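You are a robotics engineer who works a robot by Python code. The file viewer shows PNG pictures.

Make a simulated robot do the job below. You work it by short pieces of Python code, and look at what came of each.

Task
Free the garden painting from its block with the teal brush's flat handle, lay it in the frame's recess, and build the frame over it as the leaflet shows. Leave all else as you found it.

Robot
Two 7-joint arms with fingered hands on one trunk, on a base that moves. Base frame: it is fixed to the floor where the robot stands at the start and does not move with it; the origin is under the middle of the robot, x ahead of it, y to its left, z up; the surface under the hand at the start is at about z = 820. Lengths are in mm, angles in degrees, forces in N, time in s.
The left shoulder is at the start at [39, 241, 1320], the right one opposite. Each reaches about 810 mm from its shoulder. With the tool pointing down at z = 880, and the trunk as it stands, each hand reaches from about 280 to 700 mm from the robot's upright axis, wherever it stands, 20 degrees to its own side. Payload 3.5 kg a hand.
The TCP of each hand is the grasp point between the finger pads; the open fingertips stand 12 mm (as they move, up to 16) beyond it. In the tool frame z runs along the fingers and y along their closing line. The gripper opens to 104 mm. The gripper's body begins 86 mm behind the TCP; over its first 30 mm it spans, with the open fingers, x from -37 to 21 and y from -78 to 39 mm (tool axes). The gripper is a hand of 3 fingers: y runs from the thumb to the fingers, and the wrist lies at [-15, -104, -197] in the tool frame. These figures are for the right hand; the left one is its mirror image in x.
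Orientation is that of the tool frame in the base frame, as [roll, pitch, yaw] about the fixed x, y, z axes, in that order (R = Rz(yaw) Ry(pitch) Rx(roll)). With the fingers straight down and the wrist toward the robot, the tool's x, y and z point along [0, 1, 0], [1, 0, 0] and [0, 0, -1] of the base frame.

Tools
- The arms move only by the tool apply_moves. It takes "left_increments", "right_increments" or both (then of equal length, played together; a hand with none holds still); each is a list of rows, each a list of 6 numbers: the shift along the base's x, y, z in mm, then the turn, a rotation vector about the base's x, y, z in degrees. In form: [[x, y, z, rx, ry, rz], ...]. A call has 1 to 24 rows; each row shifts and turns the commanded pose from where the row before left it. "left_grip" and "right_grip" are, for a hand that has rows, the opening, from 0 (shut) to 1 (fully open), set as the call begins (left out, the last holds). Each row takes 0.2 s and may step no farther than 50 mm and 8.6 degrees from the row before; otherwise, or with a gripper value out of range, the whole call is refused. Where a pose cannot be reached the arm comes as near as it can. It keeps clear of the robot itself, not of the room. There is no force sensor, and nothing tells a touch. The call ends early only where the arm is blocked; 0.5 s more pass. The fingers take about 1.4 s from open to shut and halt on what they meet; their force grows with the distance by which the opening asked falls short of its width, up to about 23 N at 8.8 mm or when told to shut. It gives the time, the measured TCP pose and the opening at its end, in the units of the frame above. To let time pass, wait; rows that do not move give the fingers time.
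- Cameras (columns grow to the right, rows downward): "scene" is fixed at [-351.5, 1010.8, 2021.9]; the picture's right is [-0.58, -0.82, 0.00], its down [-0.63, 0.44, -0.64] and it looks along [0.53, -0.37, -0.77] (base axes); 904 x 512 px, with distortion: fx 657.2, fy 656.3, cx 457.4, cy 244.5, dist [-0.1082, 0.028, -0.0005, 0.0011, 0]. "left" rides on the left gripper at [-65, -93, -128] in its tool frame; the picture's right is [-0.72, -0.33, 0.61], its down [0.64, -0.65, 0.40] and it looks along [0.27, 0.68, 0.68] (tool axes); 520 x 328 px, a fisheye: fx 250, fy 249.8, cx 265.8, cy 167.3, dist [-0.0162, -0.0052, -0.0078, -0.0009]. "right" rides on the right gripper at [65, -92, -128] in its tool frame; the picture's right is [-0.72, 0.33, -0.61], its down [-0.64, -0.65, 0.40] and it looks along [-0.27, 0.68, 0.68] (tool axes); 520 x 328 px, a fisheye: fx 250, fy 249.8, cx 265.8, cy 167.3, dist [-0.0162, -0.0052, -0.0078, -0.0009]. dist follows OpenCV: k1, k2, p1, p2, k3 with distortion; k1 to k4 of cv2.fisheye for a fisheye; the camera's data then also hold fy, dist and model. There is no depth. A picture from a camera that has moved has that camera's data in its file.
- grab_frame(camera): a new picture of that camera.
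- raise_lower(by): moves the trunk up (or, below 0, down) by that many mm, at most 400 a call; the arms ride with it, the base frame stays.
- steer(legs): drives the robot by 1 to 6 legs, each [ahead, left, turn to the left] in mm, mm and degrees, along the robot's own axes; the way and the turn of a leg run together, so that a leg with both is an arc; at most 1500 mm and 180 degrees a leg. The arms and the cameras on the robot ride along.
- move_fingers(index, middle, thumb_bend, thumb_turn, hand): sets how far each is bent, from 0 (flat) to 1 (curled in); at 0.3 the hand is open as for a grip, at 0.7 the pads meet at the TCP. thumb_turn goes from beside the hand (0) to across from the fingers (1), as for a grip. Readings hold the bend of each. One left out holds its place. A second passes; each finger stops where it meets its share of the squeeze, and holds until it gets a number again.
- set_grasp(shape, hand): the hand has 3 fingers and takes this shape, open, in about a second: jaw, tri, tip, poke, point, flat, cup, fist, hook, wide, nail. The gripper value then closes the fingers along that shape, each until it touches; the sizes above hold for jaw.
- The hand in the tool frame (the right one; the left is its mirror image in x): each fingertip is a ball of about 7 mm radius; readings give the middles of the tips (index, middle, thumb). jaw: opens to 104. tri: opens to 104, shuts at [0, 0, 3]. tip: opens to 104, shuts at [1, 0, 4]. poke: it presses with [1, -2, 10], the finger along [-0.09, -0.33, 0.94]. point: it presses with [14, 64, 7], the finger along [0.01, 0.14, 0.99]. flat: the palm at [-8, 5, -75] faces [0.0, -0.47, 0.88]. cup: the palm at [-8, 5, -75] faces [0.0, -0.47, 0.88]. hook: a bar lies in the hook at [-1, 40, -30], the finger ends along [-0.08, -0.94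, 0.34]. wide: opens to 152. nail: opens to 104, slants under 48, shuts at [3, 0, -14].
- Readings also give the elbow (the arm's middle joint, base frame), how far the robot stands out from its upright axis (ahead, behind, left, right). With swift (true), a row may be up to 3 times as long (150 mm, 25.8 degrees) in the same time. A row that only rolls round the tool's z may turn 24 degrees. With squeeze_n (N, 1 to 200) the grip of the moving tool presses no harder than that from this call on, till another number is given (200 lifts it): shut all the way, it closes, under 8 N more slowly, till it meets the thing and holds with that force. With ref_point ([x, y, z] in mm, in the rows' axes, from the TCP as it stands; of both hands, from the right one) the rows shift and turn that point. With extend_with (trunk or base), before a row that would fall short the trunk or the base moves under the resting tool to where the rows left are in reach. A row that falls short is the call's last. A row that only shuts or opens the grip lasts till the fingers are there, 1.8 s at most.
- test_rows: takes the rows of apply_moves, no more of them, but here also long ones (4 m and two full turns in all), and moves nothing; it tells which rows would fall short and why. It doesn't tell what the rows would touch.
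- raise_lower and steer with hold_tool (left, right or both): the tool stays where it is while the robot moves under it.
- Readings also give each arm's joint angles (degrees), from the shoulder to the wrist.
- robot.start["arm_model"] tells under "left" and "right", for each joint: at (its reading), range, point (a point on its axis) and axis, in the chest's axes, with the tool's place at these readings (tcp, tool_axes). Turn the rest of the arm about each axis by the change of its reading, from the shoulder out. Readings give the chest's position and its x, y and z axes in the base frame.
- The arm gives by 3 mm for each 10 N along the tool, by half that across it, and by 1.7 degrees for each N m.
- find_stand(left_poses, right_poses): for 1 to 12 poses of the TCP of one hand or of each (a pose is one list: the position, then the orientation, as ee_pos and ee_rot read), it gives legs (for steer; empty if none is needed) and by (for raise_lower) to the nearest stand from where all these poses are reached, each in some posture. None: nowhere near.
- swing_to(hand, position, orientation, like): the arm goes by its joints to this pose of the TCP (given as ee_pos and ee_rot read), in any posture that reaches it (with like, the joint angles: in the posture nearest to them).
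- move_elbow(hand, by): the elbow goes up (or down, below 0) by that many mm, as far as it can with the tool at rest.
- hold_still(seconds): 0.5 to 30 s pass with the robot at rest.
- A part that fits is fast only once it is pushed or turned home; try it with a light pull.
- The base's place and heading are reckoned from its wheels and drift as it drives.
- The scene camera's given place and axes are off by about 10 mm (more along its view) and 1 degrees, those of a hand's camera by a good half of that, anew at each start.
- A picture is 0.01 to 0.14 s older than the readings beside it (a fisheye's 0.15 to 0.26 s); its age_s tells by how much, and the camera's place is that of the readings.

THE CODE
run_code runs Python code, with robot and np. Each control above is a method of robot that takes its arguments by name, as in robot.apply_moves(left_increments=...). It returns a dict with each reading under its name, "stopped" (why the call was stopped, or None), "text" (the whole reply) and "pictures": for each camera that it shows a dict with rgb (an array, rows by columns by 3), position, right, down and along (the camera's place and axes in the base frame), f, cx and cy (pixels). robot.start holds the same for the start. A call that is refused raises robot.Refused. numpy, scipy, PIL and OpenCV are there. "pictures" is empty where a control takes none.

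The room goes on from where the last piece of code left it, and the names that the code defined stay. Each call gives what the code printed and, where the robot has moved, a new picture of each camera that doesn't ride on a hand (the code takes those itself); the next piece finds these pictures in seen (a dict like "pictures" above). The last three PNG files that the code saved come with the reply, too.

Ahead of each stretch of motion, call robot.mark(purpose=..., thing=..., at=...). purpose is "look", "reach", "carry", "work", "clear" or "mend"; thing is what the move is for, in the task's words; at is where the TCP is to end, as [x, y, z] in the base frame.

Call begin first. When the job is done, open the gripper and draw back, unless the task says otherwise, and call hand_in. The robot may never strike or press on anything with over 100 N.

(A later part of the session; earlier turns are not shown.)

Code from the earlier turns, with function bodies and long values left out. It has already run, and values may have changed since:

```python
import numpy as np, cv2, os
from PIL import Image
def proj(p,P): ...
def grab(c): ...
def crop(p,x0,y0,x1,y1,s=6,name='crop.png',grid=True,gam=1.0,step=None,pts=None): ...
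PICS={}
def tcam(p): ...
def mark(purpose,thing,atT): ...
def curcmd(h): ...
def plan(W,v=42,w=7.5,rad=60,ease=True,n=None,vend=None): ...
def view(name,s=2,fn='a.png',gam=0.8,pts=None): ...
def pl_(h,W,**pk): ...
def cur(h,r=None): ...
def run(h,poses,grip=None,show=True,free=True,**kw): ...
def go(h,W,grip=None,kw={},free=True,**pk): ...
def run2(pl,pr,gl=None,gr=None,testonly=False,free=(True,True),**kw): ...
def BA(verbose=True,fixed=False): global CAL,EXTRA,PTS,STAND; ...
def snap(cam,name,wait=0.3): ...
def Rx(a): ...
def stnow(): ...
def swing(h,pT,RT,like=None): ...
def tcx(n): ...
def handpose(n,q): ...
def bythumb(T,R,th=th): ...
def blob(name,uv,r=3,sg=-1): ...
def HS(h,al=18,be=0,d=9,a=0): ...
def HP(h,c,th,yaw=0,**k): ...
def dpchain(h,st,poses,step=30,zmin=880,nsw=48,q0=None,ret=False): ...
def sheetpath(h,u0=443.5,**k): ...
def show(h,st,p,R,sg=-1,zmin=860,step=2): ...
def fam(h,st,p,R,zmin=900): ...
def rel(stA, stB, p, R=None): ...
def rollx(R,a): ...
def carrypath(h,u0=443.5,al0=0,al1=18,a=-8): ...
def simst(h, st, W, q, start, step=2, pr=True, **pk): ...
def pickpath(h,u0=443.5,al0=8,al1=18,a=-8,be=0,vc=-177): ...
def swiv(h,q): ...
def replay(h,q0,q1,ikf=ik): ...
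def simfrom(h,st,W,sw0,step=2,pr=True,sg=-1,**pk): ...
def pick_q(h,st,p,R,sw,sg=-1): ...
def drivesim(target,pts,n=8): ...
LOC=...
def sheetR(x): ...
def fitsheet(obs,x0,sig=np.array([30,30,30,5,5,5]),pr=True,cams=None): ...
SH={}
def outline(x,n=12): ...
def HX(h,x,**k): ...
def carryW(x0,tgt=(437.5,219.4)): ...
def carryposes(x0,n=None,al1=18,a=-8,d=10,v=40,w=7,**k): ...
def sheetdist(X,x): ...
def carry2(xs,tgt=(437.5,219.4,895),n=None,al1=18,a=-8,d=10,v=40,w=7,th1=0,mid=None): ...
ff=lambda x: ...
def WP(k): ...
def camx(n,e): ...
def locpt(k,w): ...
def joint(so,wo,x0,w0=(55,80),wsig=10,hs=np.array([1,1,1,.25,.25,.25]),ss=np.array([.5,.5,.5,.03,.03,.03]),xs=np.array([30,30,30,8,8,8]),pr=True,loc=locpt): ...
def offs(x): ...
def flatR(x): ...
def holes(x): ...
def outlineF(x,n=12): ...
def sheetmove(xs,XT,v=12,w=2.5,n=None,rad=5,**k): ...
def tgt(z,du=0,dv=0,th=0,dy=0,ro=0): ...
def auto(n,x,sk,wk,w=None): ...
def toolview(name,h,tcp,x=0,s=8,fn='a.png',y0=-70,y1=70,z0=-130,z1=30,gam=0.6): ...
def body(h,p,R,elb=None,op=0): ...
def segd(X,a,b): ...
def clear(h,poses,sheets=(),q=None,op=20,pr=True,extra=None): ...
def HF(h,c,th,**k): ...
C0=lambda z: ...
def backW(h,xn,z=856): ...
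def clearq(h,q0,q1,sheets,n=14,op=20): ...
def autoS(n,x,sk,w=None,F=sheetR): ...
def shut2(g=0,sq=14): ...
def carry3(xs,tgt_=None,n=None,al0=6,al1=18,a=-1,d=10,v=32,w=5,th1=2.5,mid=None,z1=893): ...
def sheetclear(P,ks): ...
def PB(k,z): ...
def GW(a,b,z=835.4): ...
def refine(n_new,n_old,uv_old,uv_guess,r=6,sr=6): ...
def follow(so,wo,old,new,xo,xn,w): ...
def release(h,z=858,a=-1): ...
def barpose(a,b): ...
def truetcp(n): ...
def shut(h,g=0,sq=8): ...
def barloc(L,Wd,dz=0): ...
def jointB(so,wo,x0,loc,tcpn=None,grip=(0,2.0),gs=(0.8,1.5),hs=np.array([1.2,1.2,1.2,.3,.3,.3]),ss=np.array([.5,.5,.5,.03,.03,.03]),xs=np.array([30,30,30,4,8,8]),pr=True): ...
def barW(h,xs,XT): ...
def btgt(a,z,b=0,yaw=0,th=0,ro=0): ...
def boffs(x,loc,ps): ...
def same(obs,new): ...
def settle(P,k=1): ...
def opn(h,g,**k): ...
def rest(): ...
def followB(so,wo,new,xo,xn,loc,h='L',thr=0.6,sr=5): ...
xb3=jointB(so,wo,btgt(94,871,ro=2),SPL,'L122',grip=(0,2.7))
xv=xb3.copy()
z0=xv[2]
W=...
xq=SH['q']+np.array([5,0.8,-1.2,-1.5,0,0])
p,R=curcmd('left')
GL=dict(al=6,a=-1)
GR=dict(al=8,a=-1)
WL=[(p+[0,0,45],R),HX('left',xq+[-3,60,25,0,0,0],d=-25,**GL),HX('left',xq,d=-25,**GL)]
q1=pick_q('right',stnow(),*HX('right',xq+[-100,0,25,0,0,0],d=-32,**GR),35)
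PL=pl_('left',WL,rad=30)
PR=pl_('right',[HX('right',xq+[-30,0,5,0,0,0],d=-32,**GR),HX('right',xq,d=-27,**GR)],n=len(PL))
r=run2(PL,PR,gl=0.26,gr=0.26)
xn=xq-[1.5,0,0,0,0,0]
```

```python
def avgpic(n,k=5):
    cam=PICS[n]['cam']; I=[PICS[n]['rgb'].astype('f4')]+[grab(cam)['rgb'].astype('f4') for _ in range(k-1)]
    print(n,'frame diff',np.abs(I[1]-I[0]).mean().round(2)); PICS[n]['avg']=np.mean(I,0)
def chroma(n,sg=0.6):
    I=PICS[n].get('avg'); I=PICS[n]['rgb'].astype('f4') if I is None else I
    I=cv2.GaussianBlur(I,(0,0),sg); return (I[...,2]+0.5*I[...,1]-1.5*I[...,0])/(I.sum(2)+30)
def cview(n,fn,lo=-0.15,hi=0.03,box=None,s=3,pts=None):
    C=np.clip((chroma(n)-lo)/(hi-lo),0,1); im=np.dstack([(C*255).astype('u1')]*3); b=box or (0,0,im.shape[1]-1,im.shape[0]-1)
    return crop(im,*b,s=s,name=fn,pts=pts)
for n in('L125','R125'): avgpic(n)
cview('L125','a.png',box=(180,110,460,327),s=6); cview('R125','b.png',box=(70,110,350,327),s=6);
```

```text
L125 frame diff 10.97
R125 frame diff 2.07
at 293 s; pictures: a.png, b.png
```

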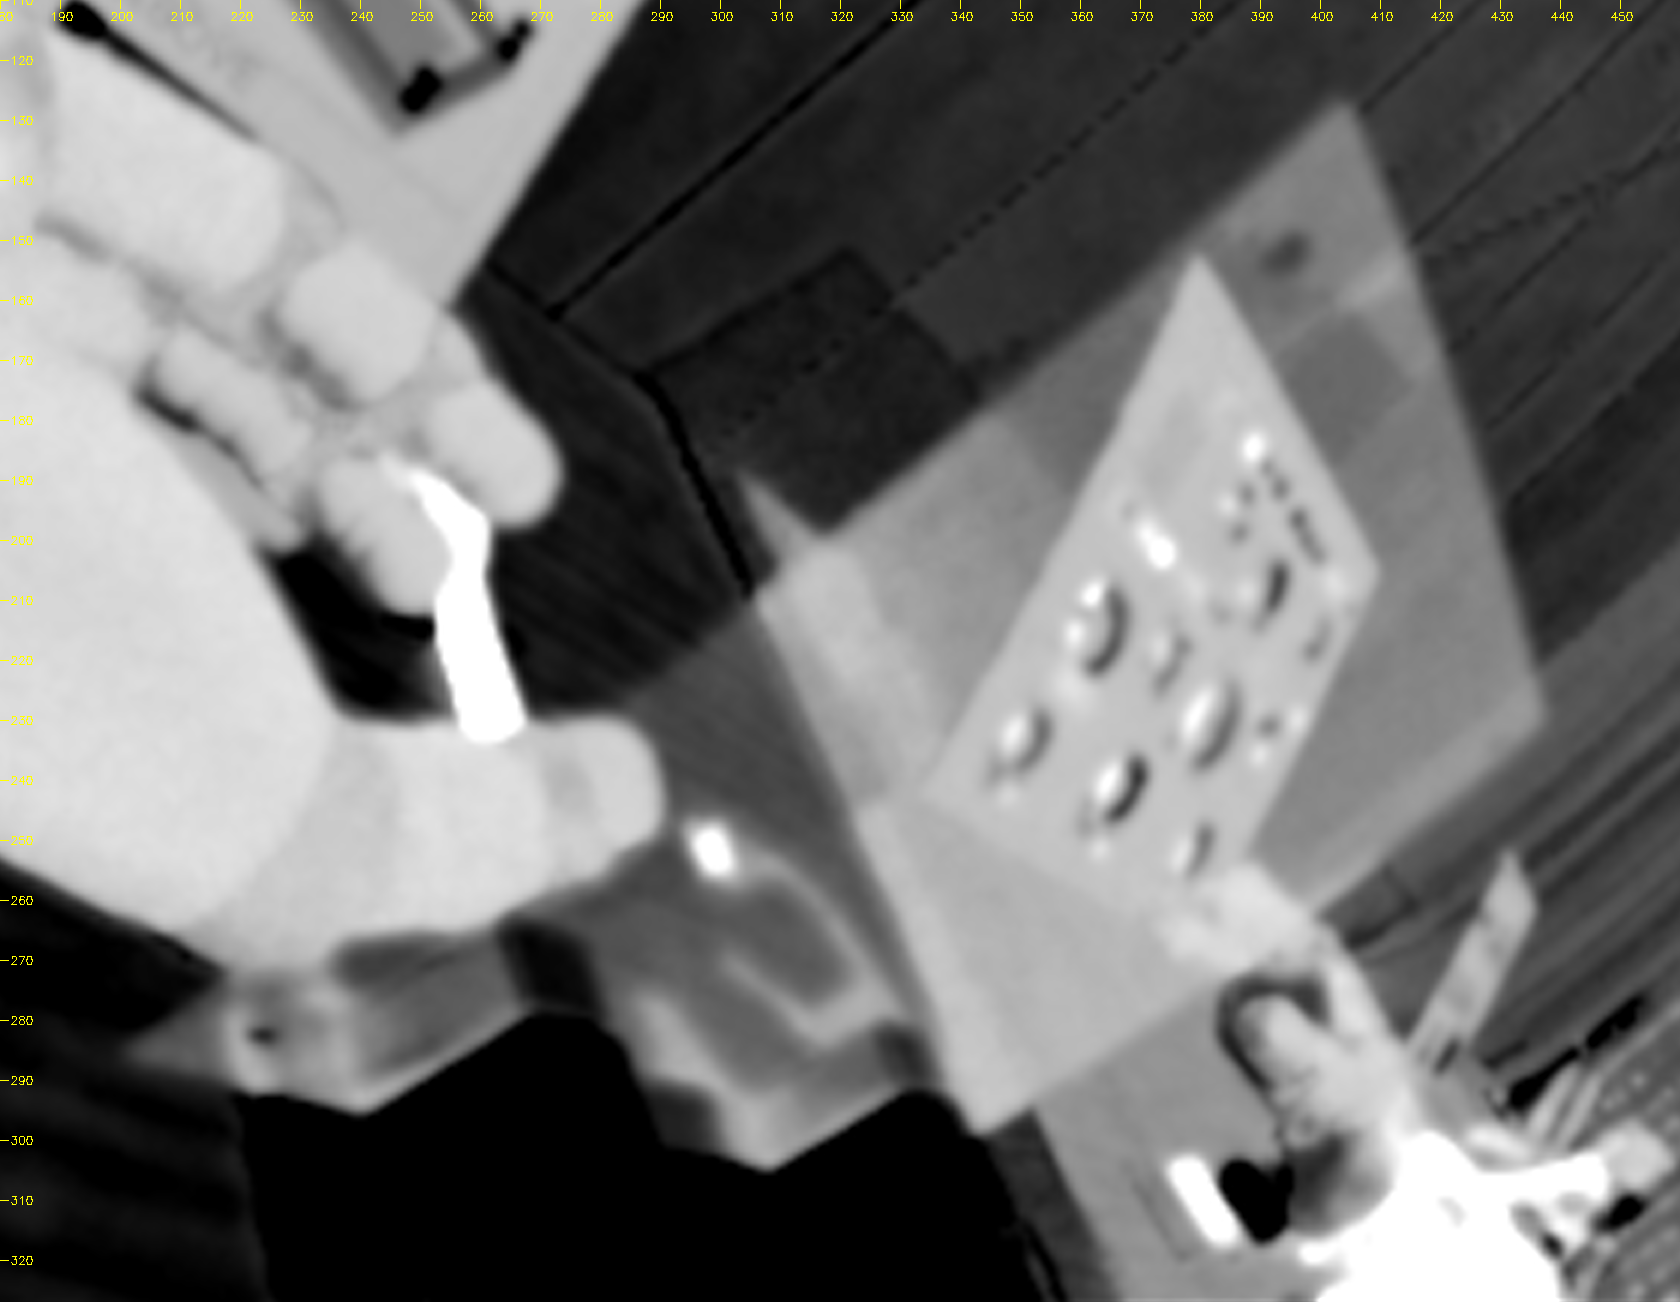

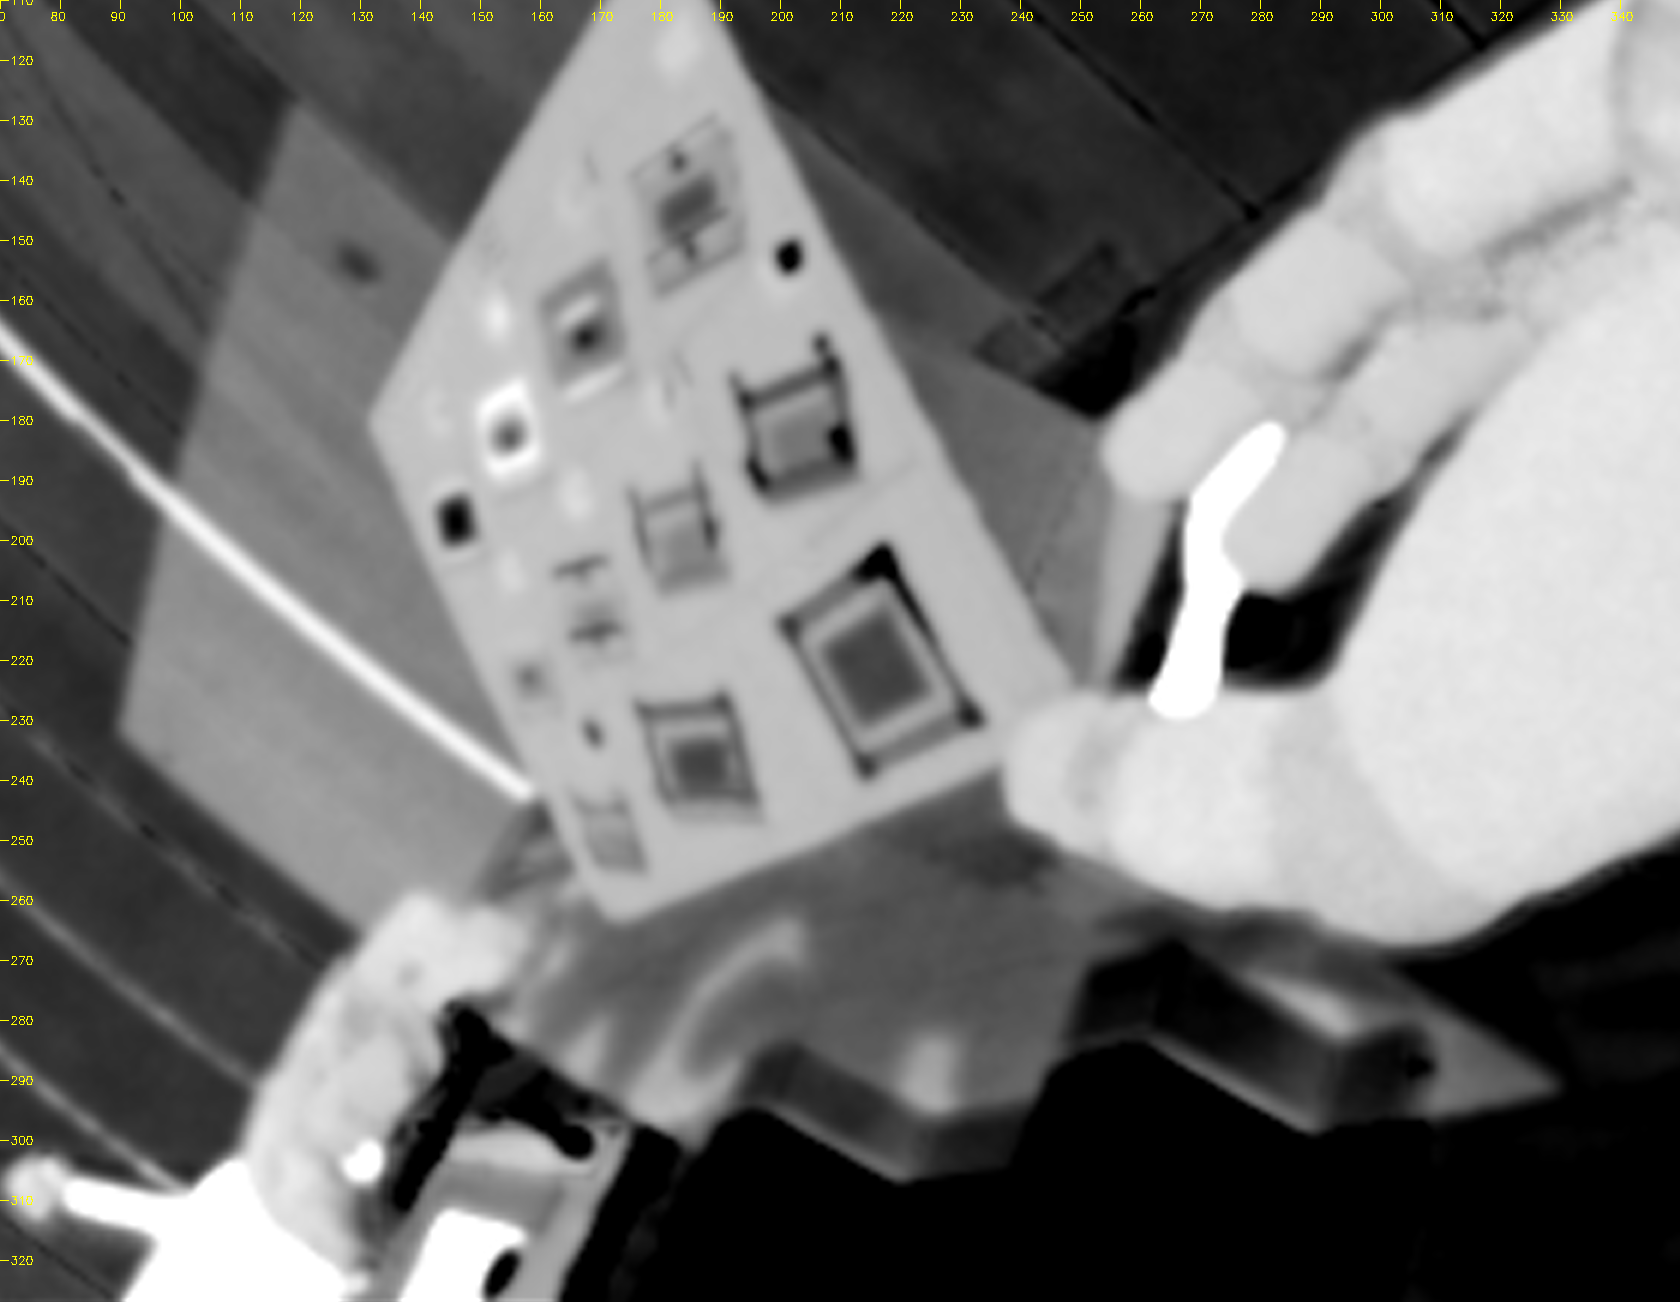

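```python
import inspect
print(LOC)
obs=[('L125','TL',(403.5,126.5)),('L125','hTL',(394.5,152)),('L125','TR',(437.5,229.5)),('L125','BL',(199.5,285.5)),('L125','hBL',(223.7,282.4)),('R125','TR',(119.5,126.5)),('R125','hTR',(129.5,153.7)),('R125','TL',(89.3,232.5)),('R125','BR',(331,291)),('R125','hBR',(306.7,287.5))]
xq2=fitsheet(obs,xq)
print(xq2-xq)
for h in ('left','right'): print(h,cur(h)[0].round(1),curcmd(h)[0].round(1))
print('L125' in EXTRA,'R125' in EXTRA)
```

```text
{'TL': (110, 135), 'TR': (110, -135), 'BL': (-110, 135), 'BR': (-110, -135), 'hTL': (94, 119), 'hTR': (94, -119), 'hBL': (-94, 119), 'hBR': (-94, -119)}
(so, wo, x0, w0=(55, 80), wsig=10, hs=array([1.  , 1.  , 1.  , 0.25, 0.25, 0.25]), ss=array([0.5 , 0.5 , 0.5 , 0.03, 0.03, 0.03]), xs=array([30, 30, 30,  8,  8,  8]), pr=True, loc=<function locpt at 0x7fd0bee79f80>)
[ 532.56 -175.8   938.27   88.99    1.87   -0.07] sd [0.16 0.28 0.16 0.1  0.1  0.07] [('L125', 'TR', [0.1, 0.9]), ('L125', 'BL', [0.9, 0.3]), ('R125', 'TL', [1.2, -1.3])]
[-1.09791846 -1.13672771  0.70577895 -0.08027122 -1.2656745  -0.06986561]
left [524.8 -12.9 936.1] [524.8 -12.9 936.3]
right [ 542.9 -335.8  936.7] [ 542.7 -336.1  936.5]
False False
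at 293 s; pictures: none, as the robot has not moved
```

```python
xl=fitsheet([o for o in obs if o[0]=='L125'],xq2,sig=np.array([10,10,2,1,1.5,0.3]))
xr=fitsheet([o for o in obs if o[0]=='R125'],xq2,sig=np.array([10,10,2,1,1.5,0.3]))
for x in (xq,xq2,xl,xr): print([HX(h,x,d=10,**G)[0].round(1) for h,G in(('left',GL),('right',GR))])
a=cview('L125','tmp.png',pts=proj(tcx('L125'),outline(xq2)),s=3)
b=cview('R125','tmp.png',pts=proj(tcx('R125'),outline(xq2)),s=3)
Image.fromarray(np.vstack([a,b])).save('a.png')
a=view('L125',s=3,fn='tmp.png',gam=0.8); b=view('R125',s=3,fn='tmp.png',gam=0.8); Image.fromarray(np.vstack([a,b])).save('b.png')
```

```text
[ 533.32 -175.45  938.36   89.23    2.24    0.07] sd [0.43 0.51 0.28 0.19 0.19 0.15] []
[ 530.81 -176.28  938.39   88.93    2.51   -0.12] sd [0.39 0.37 0.24 0.16 0.17 0.14] []
[array([526.8, -49.9, 936.6]), array([ 540.5, -299.5,  936.6])]
[array([528.5, -50.9, 937.4]), array([ 536.6, -300.7,  937.1])]
[array([528.4, -50.5, 937.2]), array([ 538.2, -300.4,  937.5])]
[array([525.3, -51.4, 937.6]), array([ 536.3, -301.2,  937.1])]
at 293 s; pictures: a.png, tmp.png, b.png
```

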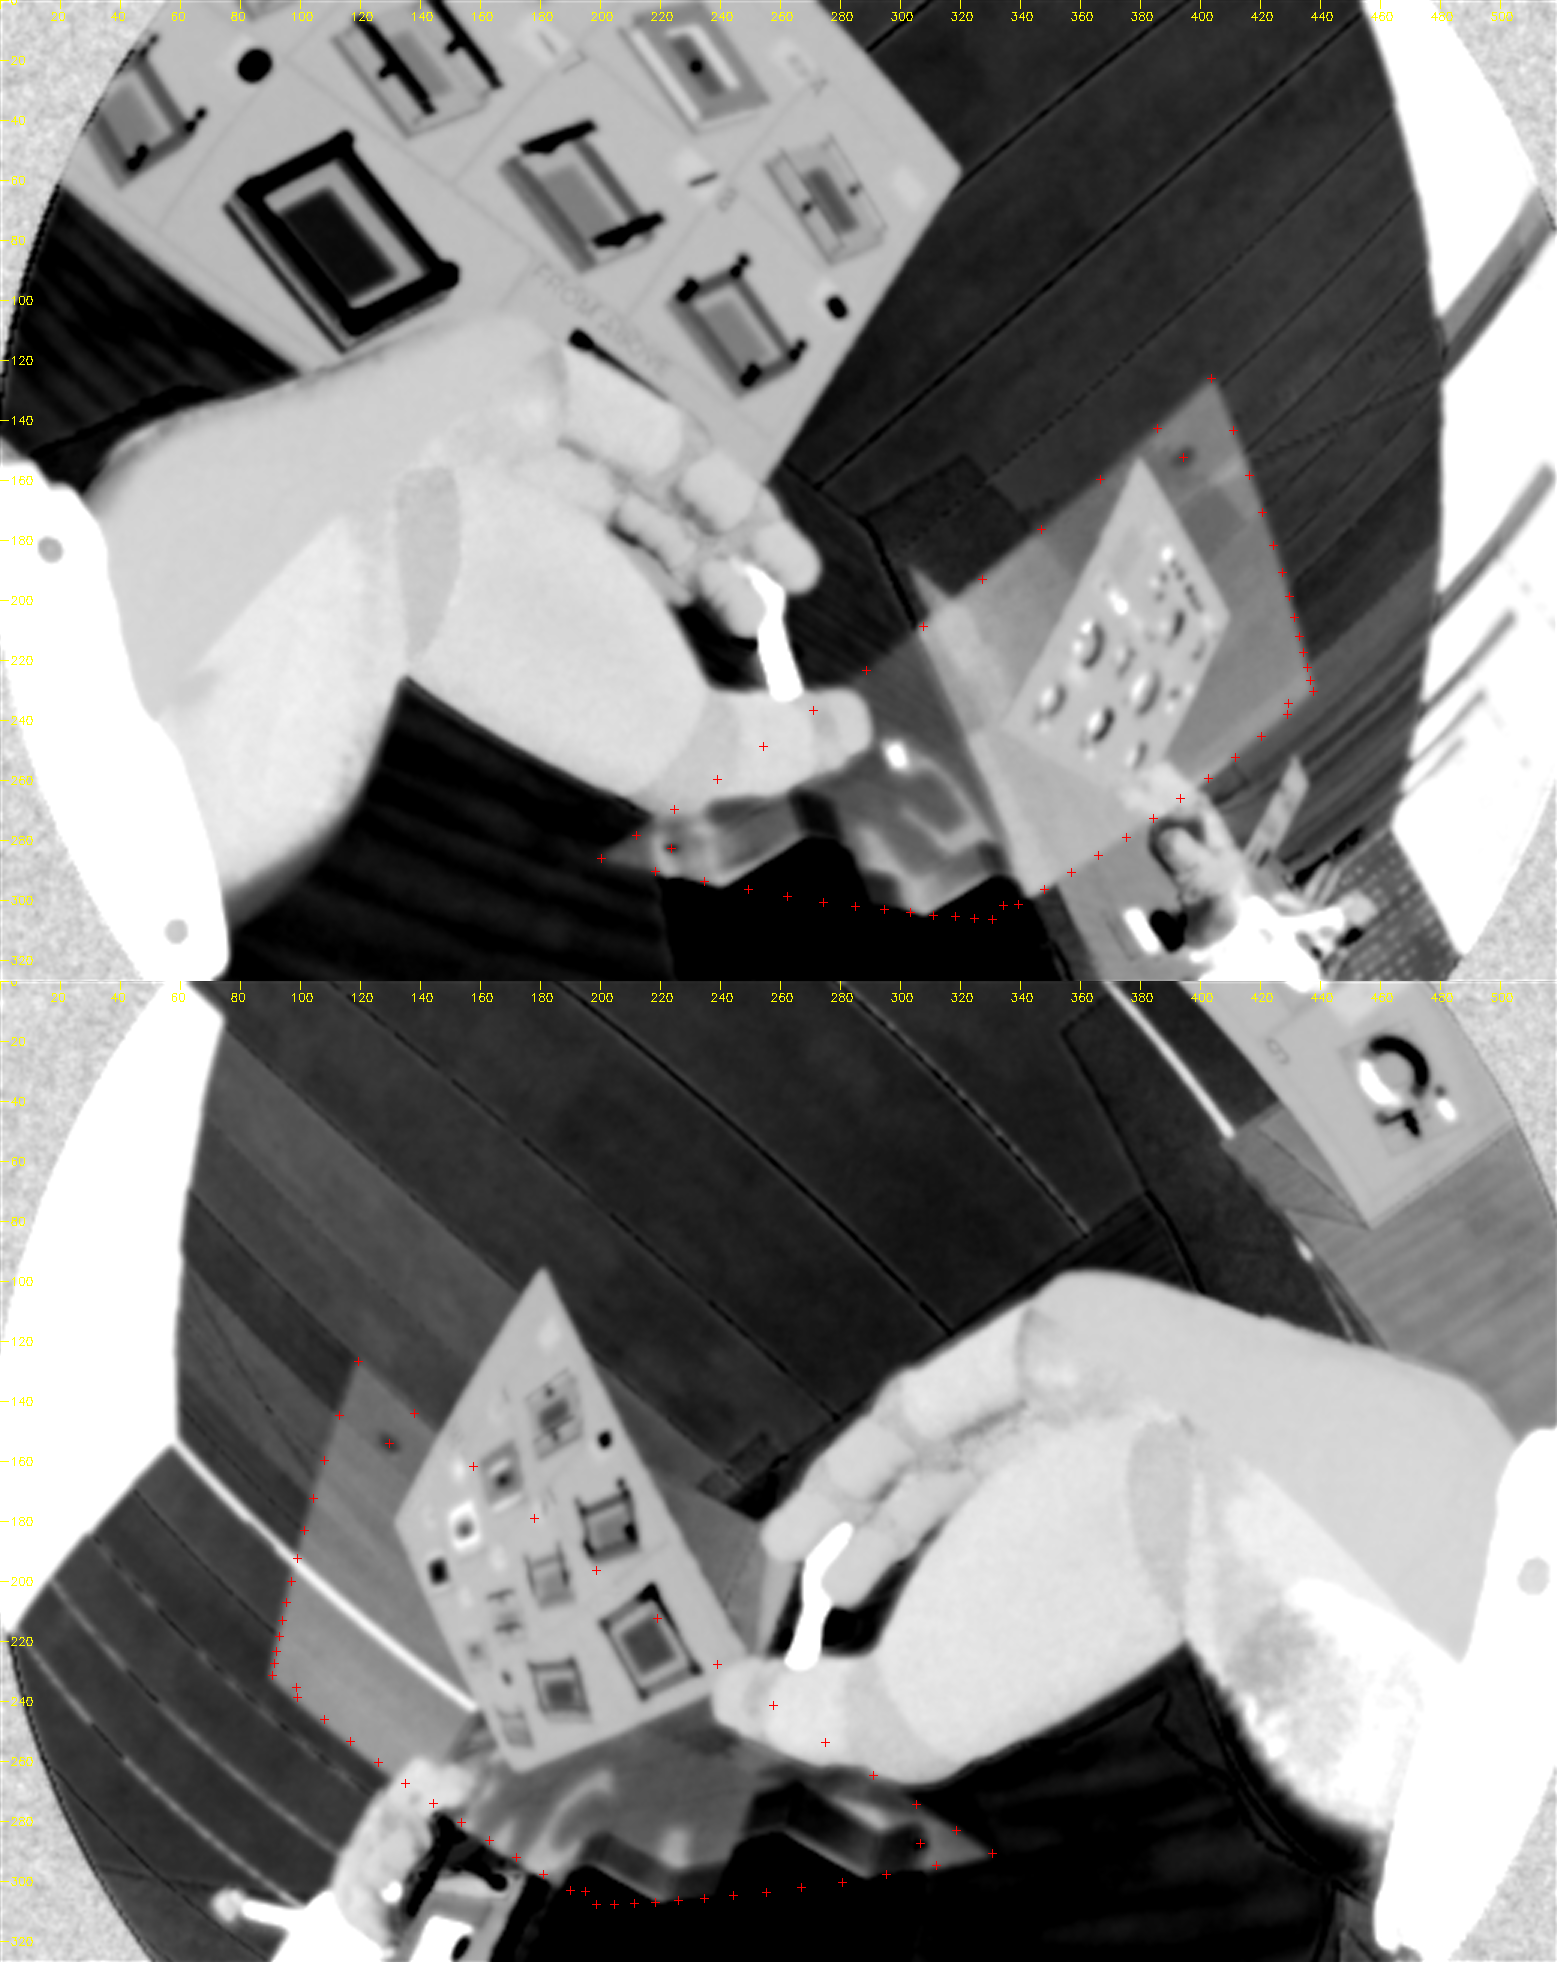

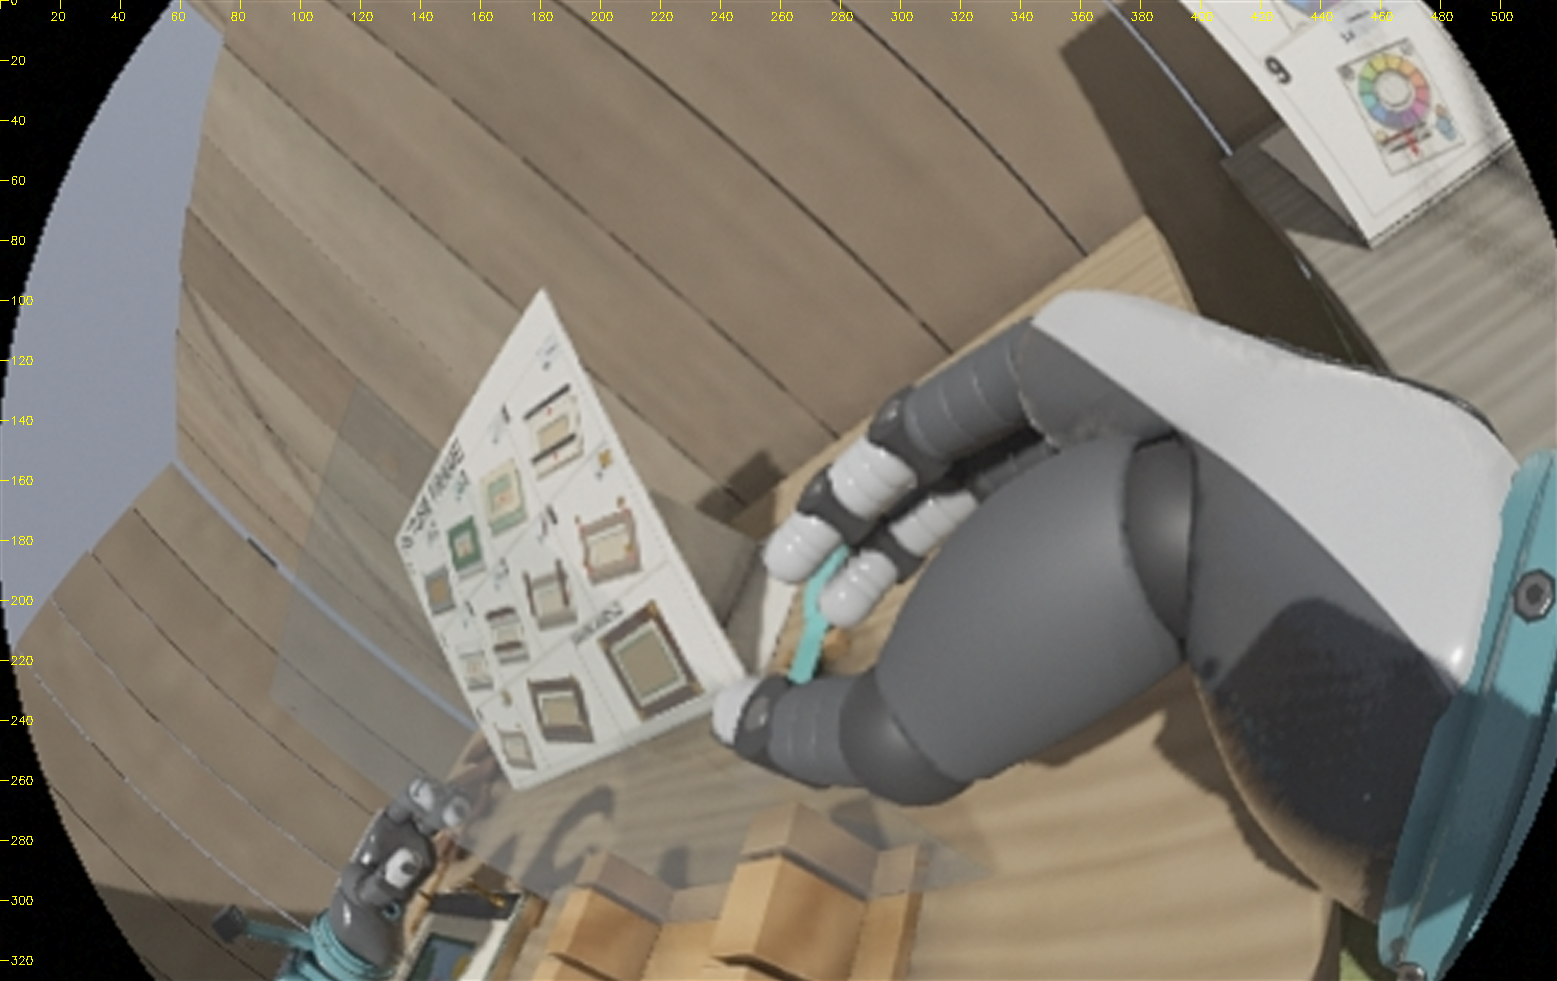

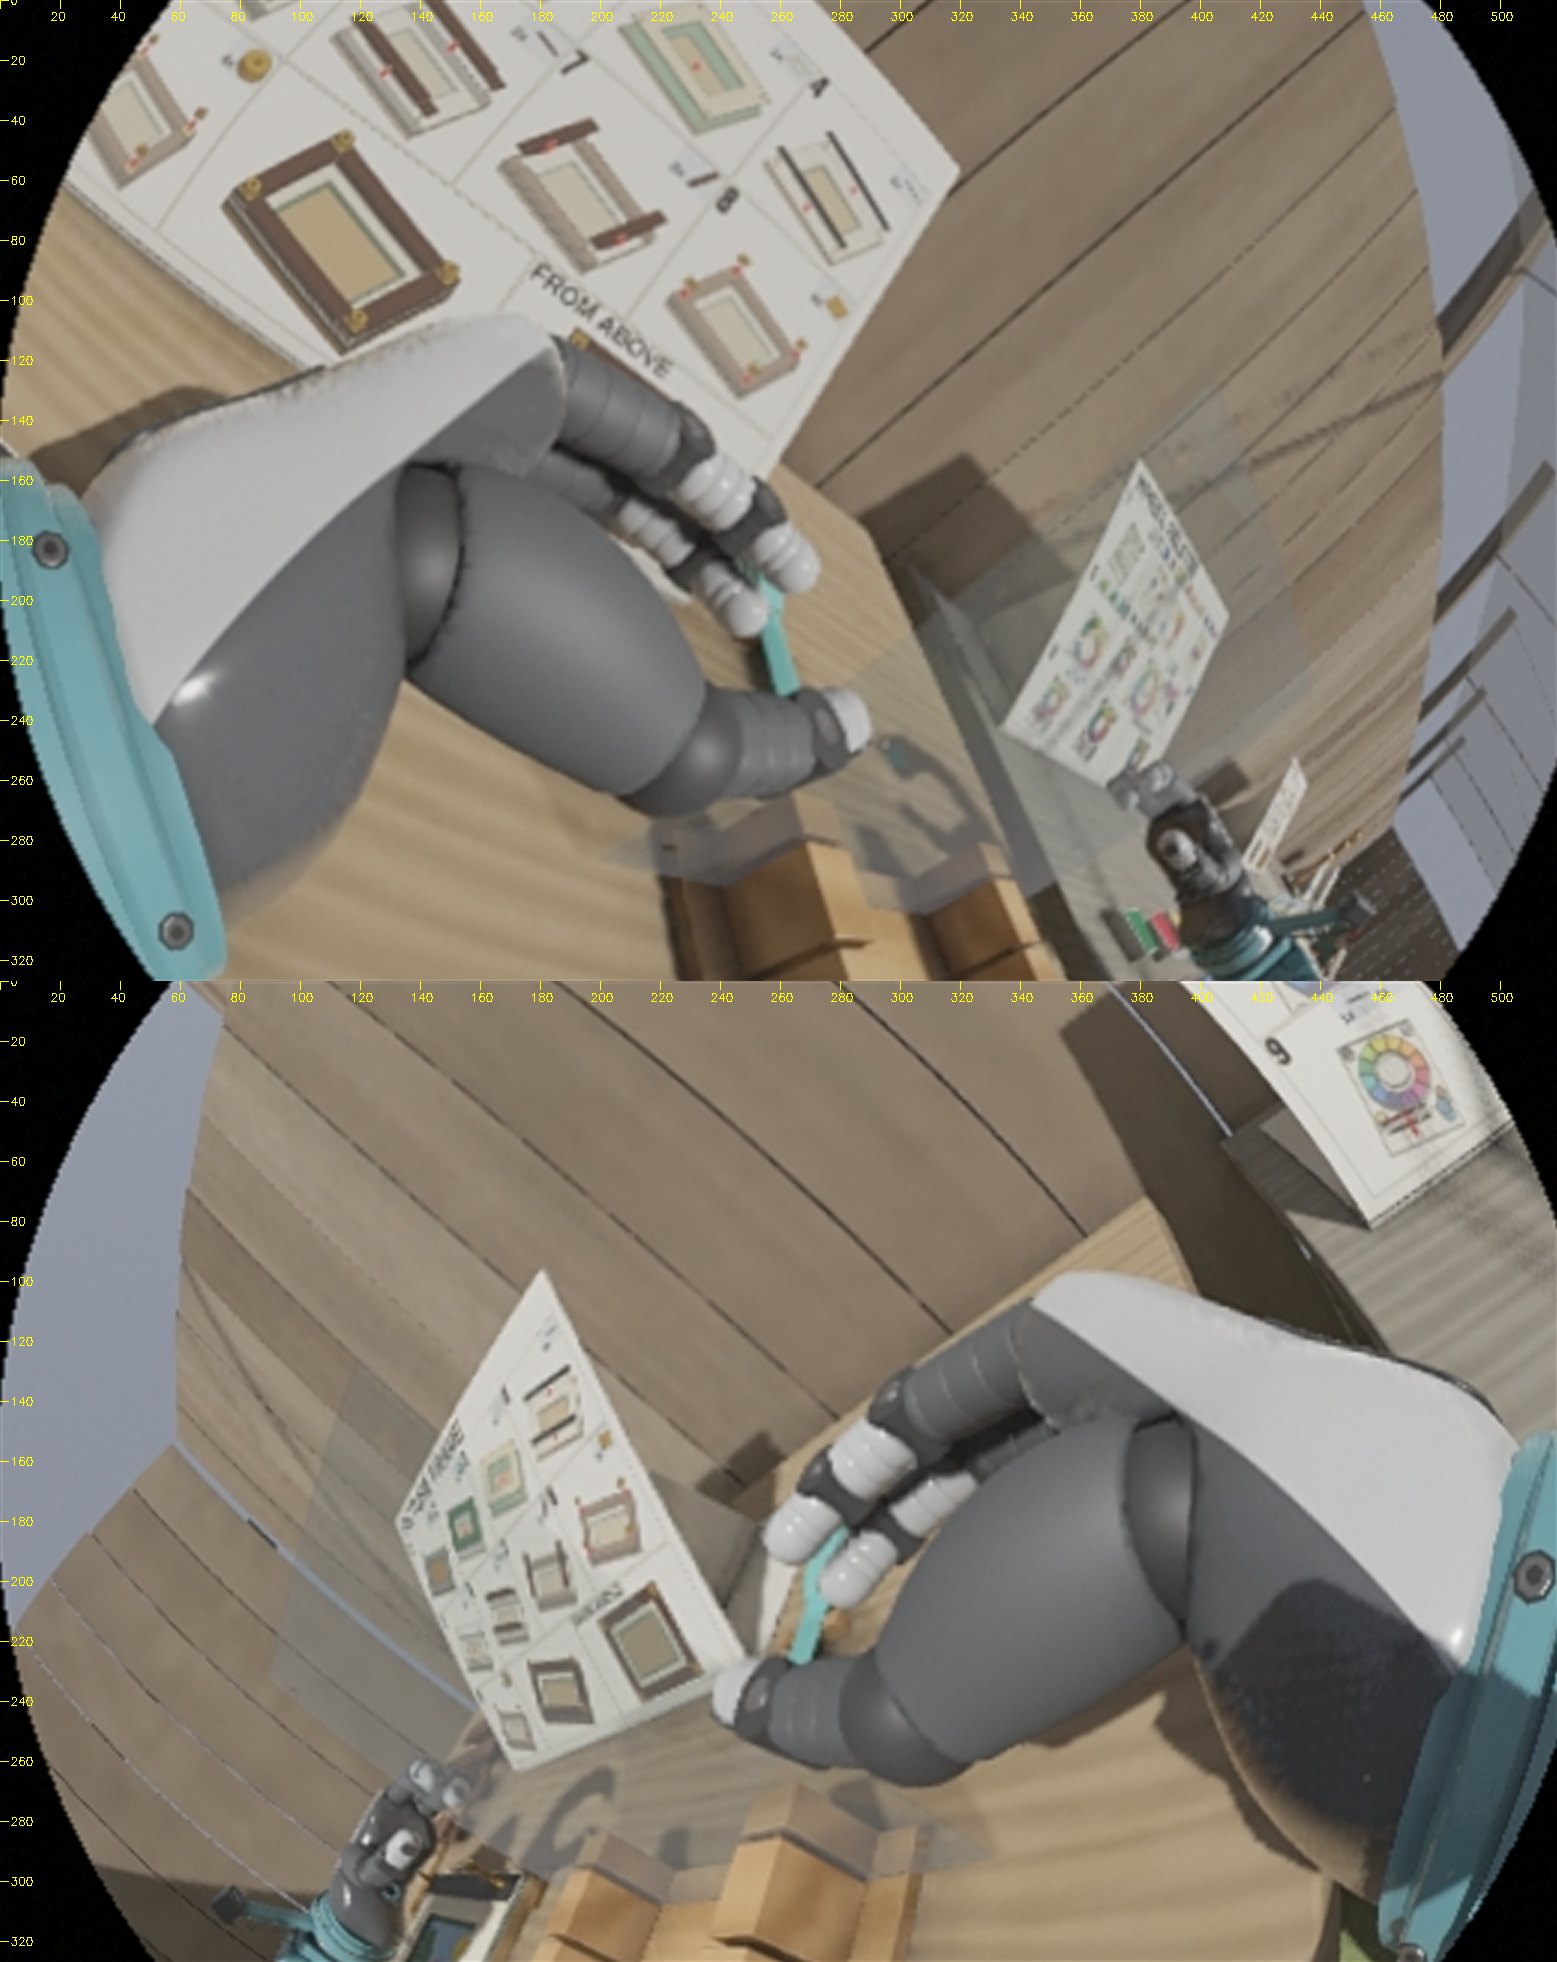

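```python
xq=np.array([532.4,-175.8,938.2,89.0,1.85,0.0])
GL=GR=dict(al=6,a=-1)
x1=xq+[0,0,64,0,0,0]
CP=carry3(x1,al0=6,a=-1,th1=0)
print(len(CP['left']))
for h in('left','right'):
    P=pl_(h,[HX(h,xq,d=10,**GL),HX(h,x1,d=10,**GL)],rad=1,v=25)+CP[h]
    print(h); clear(h,P,'',op=3)
for c,Q in CP['sheet']:
    P=c+outline(np.zeros(6))@Q.T; print(c.round(0),P[:,2].min().round(0),P[:,0].min().round(0),P[:,0].max().round(0))
```

```text
22
left
[526. -23. 937.] q [ 18   8 -19  81 101 -27   1] e 0.2 {'post': (40, 8), 'tab': (56, 11)}
[528. -43. 937.] q [ 19   6 -20  79 100 -26   1] e 0.0 {'post': (33, 11), 'tab': (57, 11)}
[528. -51. 950.] q [ 20   7 -23  81  97 -24   6] e 0.0 {'post': (40, 11), 'tab': (70, 11)}
[528. -51. 971.] q [ 21  10 -26  85  91 -21  17] e 0.1 {'post': (56, 11), 'tab': (90, 18)}
[528. -51. 991.] q [ 23  13 -29  89  83 -19  29] e 0.2 {'post': (73, 11), 'tab': (95, 18)}
[ 528.  -51. 1001.] q [ 23  14 -29  91  77 -19  35] e 0.1 {'post': (82, 11), 'tab': (96, 18)}
[ 513.  -47. 1002.] q [ 20  14 -28  95  72 -20  40] e 0.0 {'post': (79, 11), 'tab': (92, 18)}
[ 484.  -39. 1003.] q [ 14  15 -26 103  64 -23  48] e 0.0 {'post': (80, 11), 'tab': (84, 18)}
[ 454.  -31. 1003.] q [  8  16 -23 110  59 -25  53] e 0.0 {'post': (88, 11), 'tab': (80, 18)}
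[ 424.  -23. 1004.] q [  2  17 -21 117  56 -28  56] e 0.0 {'post': (91, 10), 'tab': (78, 18)}
[ 400.   -7. 1004.] q [ -3  19 -18 123  55 -30  60] e 0.0 {'post': (98, 9), 'tab': (82, 18)}
[ 390.   16. 1003.] q [ -6  21 -14 126  55 -35  65] e 0.0 {'post': (102, 8), 'tab': (87, 18)}
[ 384.   41. 1001.] q [ -8  24 -10 129  57 -39  69] e 0.0 {'post': (102, 6), 'tab': (95, 18)}
[379.  66. 999.] q [-10  27  -5 130  61 -43  73] e 0.0 {'post': (101, 4), 'tab': (104, 18)}
[376.  93. 995.] q [-11  31  -1 130  65 -46  76] e 0.0 {'post': (97, 4), 'tab': (116, 18)}
[374. 120. 992.] q [-12  35   3 130  70 -49  79] e 0.0 {'post': (99, 1), 'tab': (128, 18)}
[372. 148. 988.] q [-14  39   7 128  75 -52  80] e 0.0 {'post': (102, 1), 'tab': (130, 4)}
[371. 173. 983.] q [-14  42  11 126  79 -55  82] e 0.0 {'post': (110, 1), 'tab': (125, 4)}
[371. 198. 978.] q [-15  45  13 123  84 -58  83] e 0.0 {'post': (96, 6), 'tab': (120, 4)}
[371. 222. 972.] q [-14  48  15 119  87 -62  83] e 0.0 {'post': (79, 6), 'tab': (114, 4)}
[373. 246. 966.] q [-13  51  16 115  91 -65  84] e 0.0 {'post': (65, 6), 'tab': (108, 4)}
[376. 266. 959.] q [-11  54  14 110  93 -69  84] e 0.0 {'post': (57, 6), 'tab': (102, 4)}
[380. 286. 952.] q [ -7  57  12 105  95 -72  85] e 0.0 {'post': (51, 4), 'tab': (95, 4)}
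[384. 305. 944.] q [ -3  59   8  99  97 -76  85] e 0.0 {'post': (43, 4), 'tab': (88, 4)}
[390. 320. 936.] q [  4  60   2  92  97 -80  85] e 0.0 {'post': (42, 4), 'tab': (81, 4)}
[405. 334. 921.] q [ 15  59  -7  83  96 -85  84] e 0.0 {'post': (49, 4), 'tab': (67, 4)}
[426. 341. 902.] q [ 28  55 -16  71  91 -91  82] e 0.1 {'post': (62, 1), 'tab': (50, 4)}
[437. 344. 893.] q [ 33  52 -19  64  89 -93  81] e 0.0 {'post': (71, 1), 'tab': (41, 3)}
right
[ 541. -324.  937.] q [ 31  26   2  48 118 -68 -13] e 0.0 {'post': (411, 2), 'tab': (57, 11)}
[ 536. -301.  939.] q [ 28  25   1  55 117 -65 -10] e 0.0 {'post': (389, 2), 'tab': (59, 11)}
[ 536. -301.  964.] q [ 26  26   1  62 116 -62  -4] e 0.0 {'post': (394, 2), 'tab': (84, 11)}
[ 536. -301.  989.] q [ 25  28   1  68 115 -60   1] e 0.0 {'post': (400, 1), 'tab': (109, 11)}
[ 536. -301. 1001.] q [ 25  29   1  70 115 -59   4] e 0.0 {'post': (403, 1), 'tab': (121, 11)}
[ 521. -297. 1002.] q [ 21  30   1  76 115 -57   7] e 0.0 {'post': (399, 1), 'tab': (124, 11)}
[ 490. -289. 1002.] q [ 13  32   3  87 114 -53  11] e 0.0 {'post': (393, 1), 'tab': (121, 18)}
[ 460. -281. 1003.] q [  5  33   4  96 113 -50  15] e 0.0 {'post': (389, 1), 'tab': (120, 18)}
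[ 429. -273. 1004.] q [ -2  34   6 104 112 -47  19] e 0.0 {'post': (385, 2), 'tab': (122, 18)}
[ 404. -257. 1004.] q [ -9  36   6 112 109 -42  25] e 0.0 {'post': (367, 2), 'tab': (129, 18)}
[ 392. -234. 1003.] q [-11  39   3 118 101 -35  36] e 0.1 {'post': (344, 2), 'tab': (141, 18)}
[ 385. -209. 1001.] q [-11  44  -3 123  89 -29  53] e 0.0 {'post': (320, 1), 'tab': (145, 6)}
[ 379. -184.  999.] q [-10  45  -8 128  72 -29  73] e 0.0 {'post': (294, 1), 'tab': (143, 6)}
[ 376. -157.  995.] q [ -7  40 -11 131  59 -37  87] e 0.2 {'post': (268, 1), 'tab': (135, 18)}
[ 374. -130.  992.] q [ -4  34 -14 132  50 -46  95] e 0.1 {'post': (241, 1), 'tab': (115, 18)}
[ 372. -102.  988.] q [ -1  28 -18 133  43 -54 102] e 0.0 {'post': (215, 1), 'tab': (100, 18)}
[371. -77. 983.] q [  3  23 -22 133  38 -62 108] e 0.0 {'post': (190, 1), 'tab': (89, 18)}
[371. -52. 978.] q [  6  19 -25 132  34 -68 112] e 0.0 {'post': (166, 1), 'tab': (82, 18)}
[371. -28. 972.] q [  9  14 -28 129  31 -74 116] e 0.0 {'post': (143, 1), 'tab': (77, 18)}
[373.  -4. 966.] q [ 11  10 -31 126  28 -78 120] e 0.0 {'post': (120, 1), 'tab': (75, 18)}
[376.  16. 959.] q [ 14   6 -33 122  28 -82 123] e 0.0 {'post': (102, 1), 'tab': (76, 18)}
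[380.  36. 952.] q [ 17   2 -34 117  27 -85 126] e 0.0 {'post': (84, 1), 'tab': (80, 18)}
[384.  55. 944.] q [ 20  -2 -35 112  27 -88 128] e 0.0 {'post': (68, 1), 'tab': (84, 18)}
[390.  70. 936.] q [ 22  -5 -35 106  28 -90 130] e 0.0 {'post': (58, 1), 'tab': (81, 4)}
[405.  84. 921.] q [ 26  -8 -33  97  30 -89 130] e 0.0 {'post': (53, 1), 'tab': (67, 4)}
[426.  91. 902.] q [ 30 -10 -31  85  32 -88 128] e 0.0 {'post': (63, 1), 'tab': (50, 4)}
[436.  94. 893.] q [ 33 -11 -30  79  34 -88 127] e 0.0 {'post': (71, 1), 'tab': (41, 3)}
[ 517. -172. 1003.] 893.0 510.0 525.0
[ 487. -164. 1003.] 894.0 477.0 497.0
[ 457. -156. 1004.] 895.0 444.0 470.0
[ 427. -148. 1005.] 896.0 411.0 442.0
[ 402. -132. 1005.] 897.0 382.0 422.0
[ 391. -109. 1004.] 897.0 363.0 420.0
[ 385.  -84. 1002.] 898.0 348.0 422.0
[379. -59. 999.] 899.0 334.0 424.0
[376. -32. 996.] 900.0 323.0 429.0
[374.  -5. 993.] 901.0 313.0 436.0
[373.  23. 989.] 903.0 304.0 442.0
[372.  48. 984.] 904.0 296.0 448.0
[372.  73. 979.] 906.0 290.0 454.0
[372.  97. 973.] 907.0 284.0 460.0
[374. 121. 967.] 909.0 280.0 467.0
[377. 141. 960.] 910.0 278.0 475.0
[381. 161. 952.] 911.0 279.0 483.0
[385. 180. 945.] 912.0 280.0 490.0
[391. 195. 936.] 913.0 283.0 498.0
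[406. 209. 921.] 907.0 297.0 515.0
[427. 216. 902.] 898.0 317.0 537.0
[438. 219. 893.] 893.0 327.0 548.0
at 293 s; pictures: none, as the robot has not moved
```

```python
mark('reach','pane',HX('left',xq,d=10,**GL)[0])
PL=pl_('left',[HX('left',xq,d=10,**GL)],n=4); PR=pl_('right',[HX('right',xq,d=10,**GR)],n=4)
r=run2(PL,PR)
for h in('left','right'): print(h,(cur(h,r)[0]-HX(h,xq,d=10,**GL)[0]).round(1))
```

```text
left t 294.5 [528.3 -50.6 936.8] z [ 0.136 -0.991 -0.003] y [ 0.99   0.136 -0.019] w 27.4 elb [135. 218. 956.] q [19, 6, -21, 78, 99, -26, 1]
right t 294.5 [ 536.8 -300.1  937. ] z [ 0.073  0.997 -0.007] y [ 0.997 -0.073 -0.018] w 26.2 elb [ 159. -407.  997.] q [28, 24, 1, 55, 116, -64, -10]
   err [array([ 0.5,  0.1, -0.6]), array([ 1.2,  0.7, -0.4])]
left [-0.1  0.5 -0.7]
right [ 0.8  1.2 -0.3]
at 295 s; pictures: scene
```

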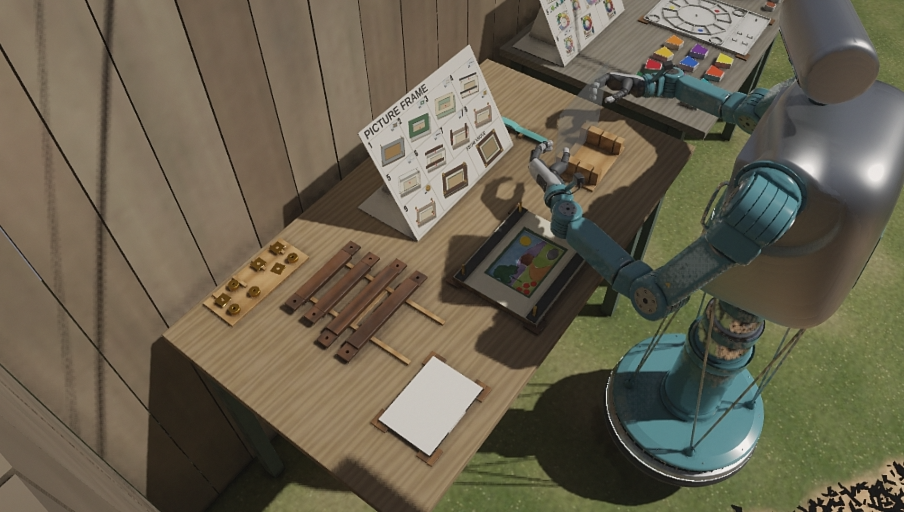

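```python
r=shut2(g=0,sq=14)
for h in('left','right'): print(h,r[h+'_fingertips'])
for c,n in(('left','L126'),('right','R126')): snap(c,n); avgpic(n,4)
a=cview('L126','tmp.jpg',pts=proj(tcx('L126'),outline(xq)),s=3)
b=cview('R126','tmp.jpg',pts=proj(tcx('R126'),outline(xq)),s=3)
Image.fromarray(np.vstack([a,b])).save('a.png')
```

```text
left t 296.0 [528.2 -50.3 937.1] z [ 0.135 -0.991 -0.003] y [ 0.991  0.135 -0.02 ] w 0.0 elb [135. 218. 956.] q [19, 6, -21, 78, 99, -26, 1]
right t 296.0 [ 536.9 -299.5  936.7] z [ 0.073  0.997 -0.011] y [ 0.997 -0.073 -0.019] w 0.2 elb [ 159. -407.  997.] q [28, 24, 1, 55, 116, -64, -10]
left [[-6.4, 3.1, 4.6], [10.6, 4.2, 4.2], [0.7, -10.3, 3.3]]
right [[6.1, 5.3, 3.7], [-11.0, 5.2, 4.1], [-0.2, -7.8, 2.0]]
L126 frame diff 16.83
R126 frame diff 7.65
at 296 s; pictures: scene, a.png
```

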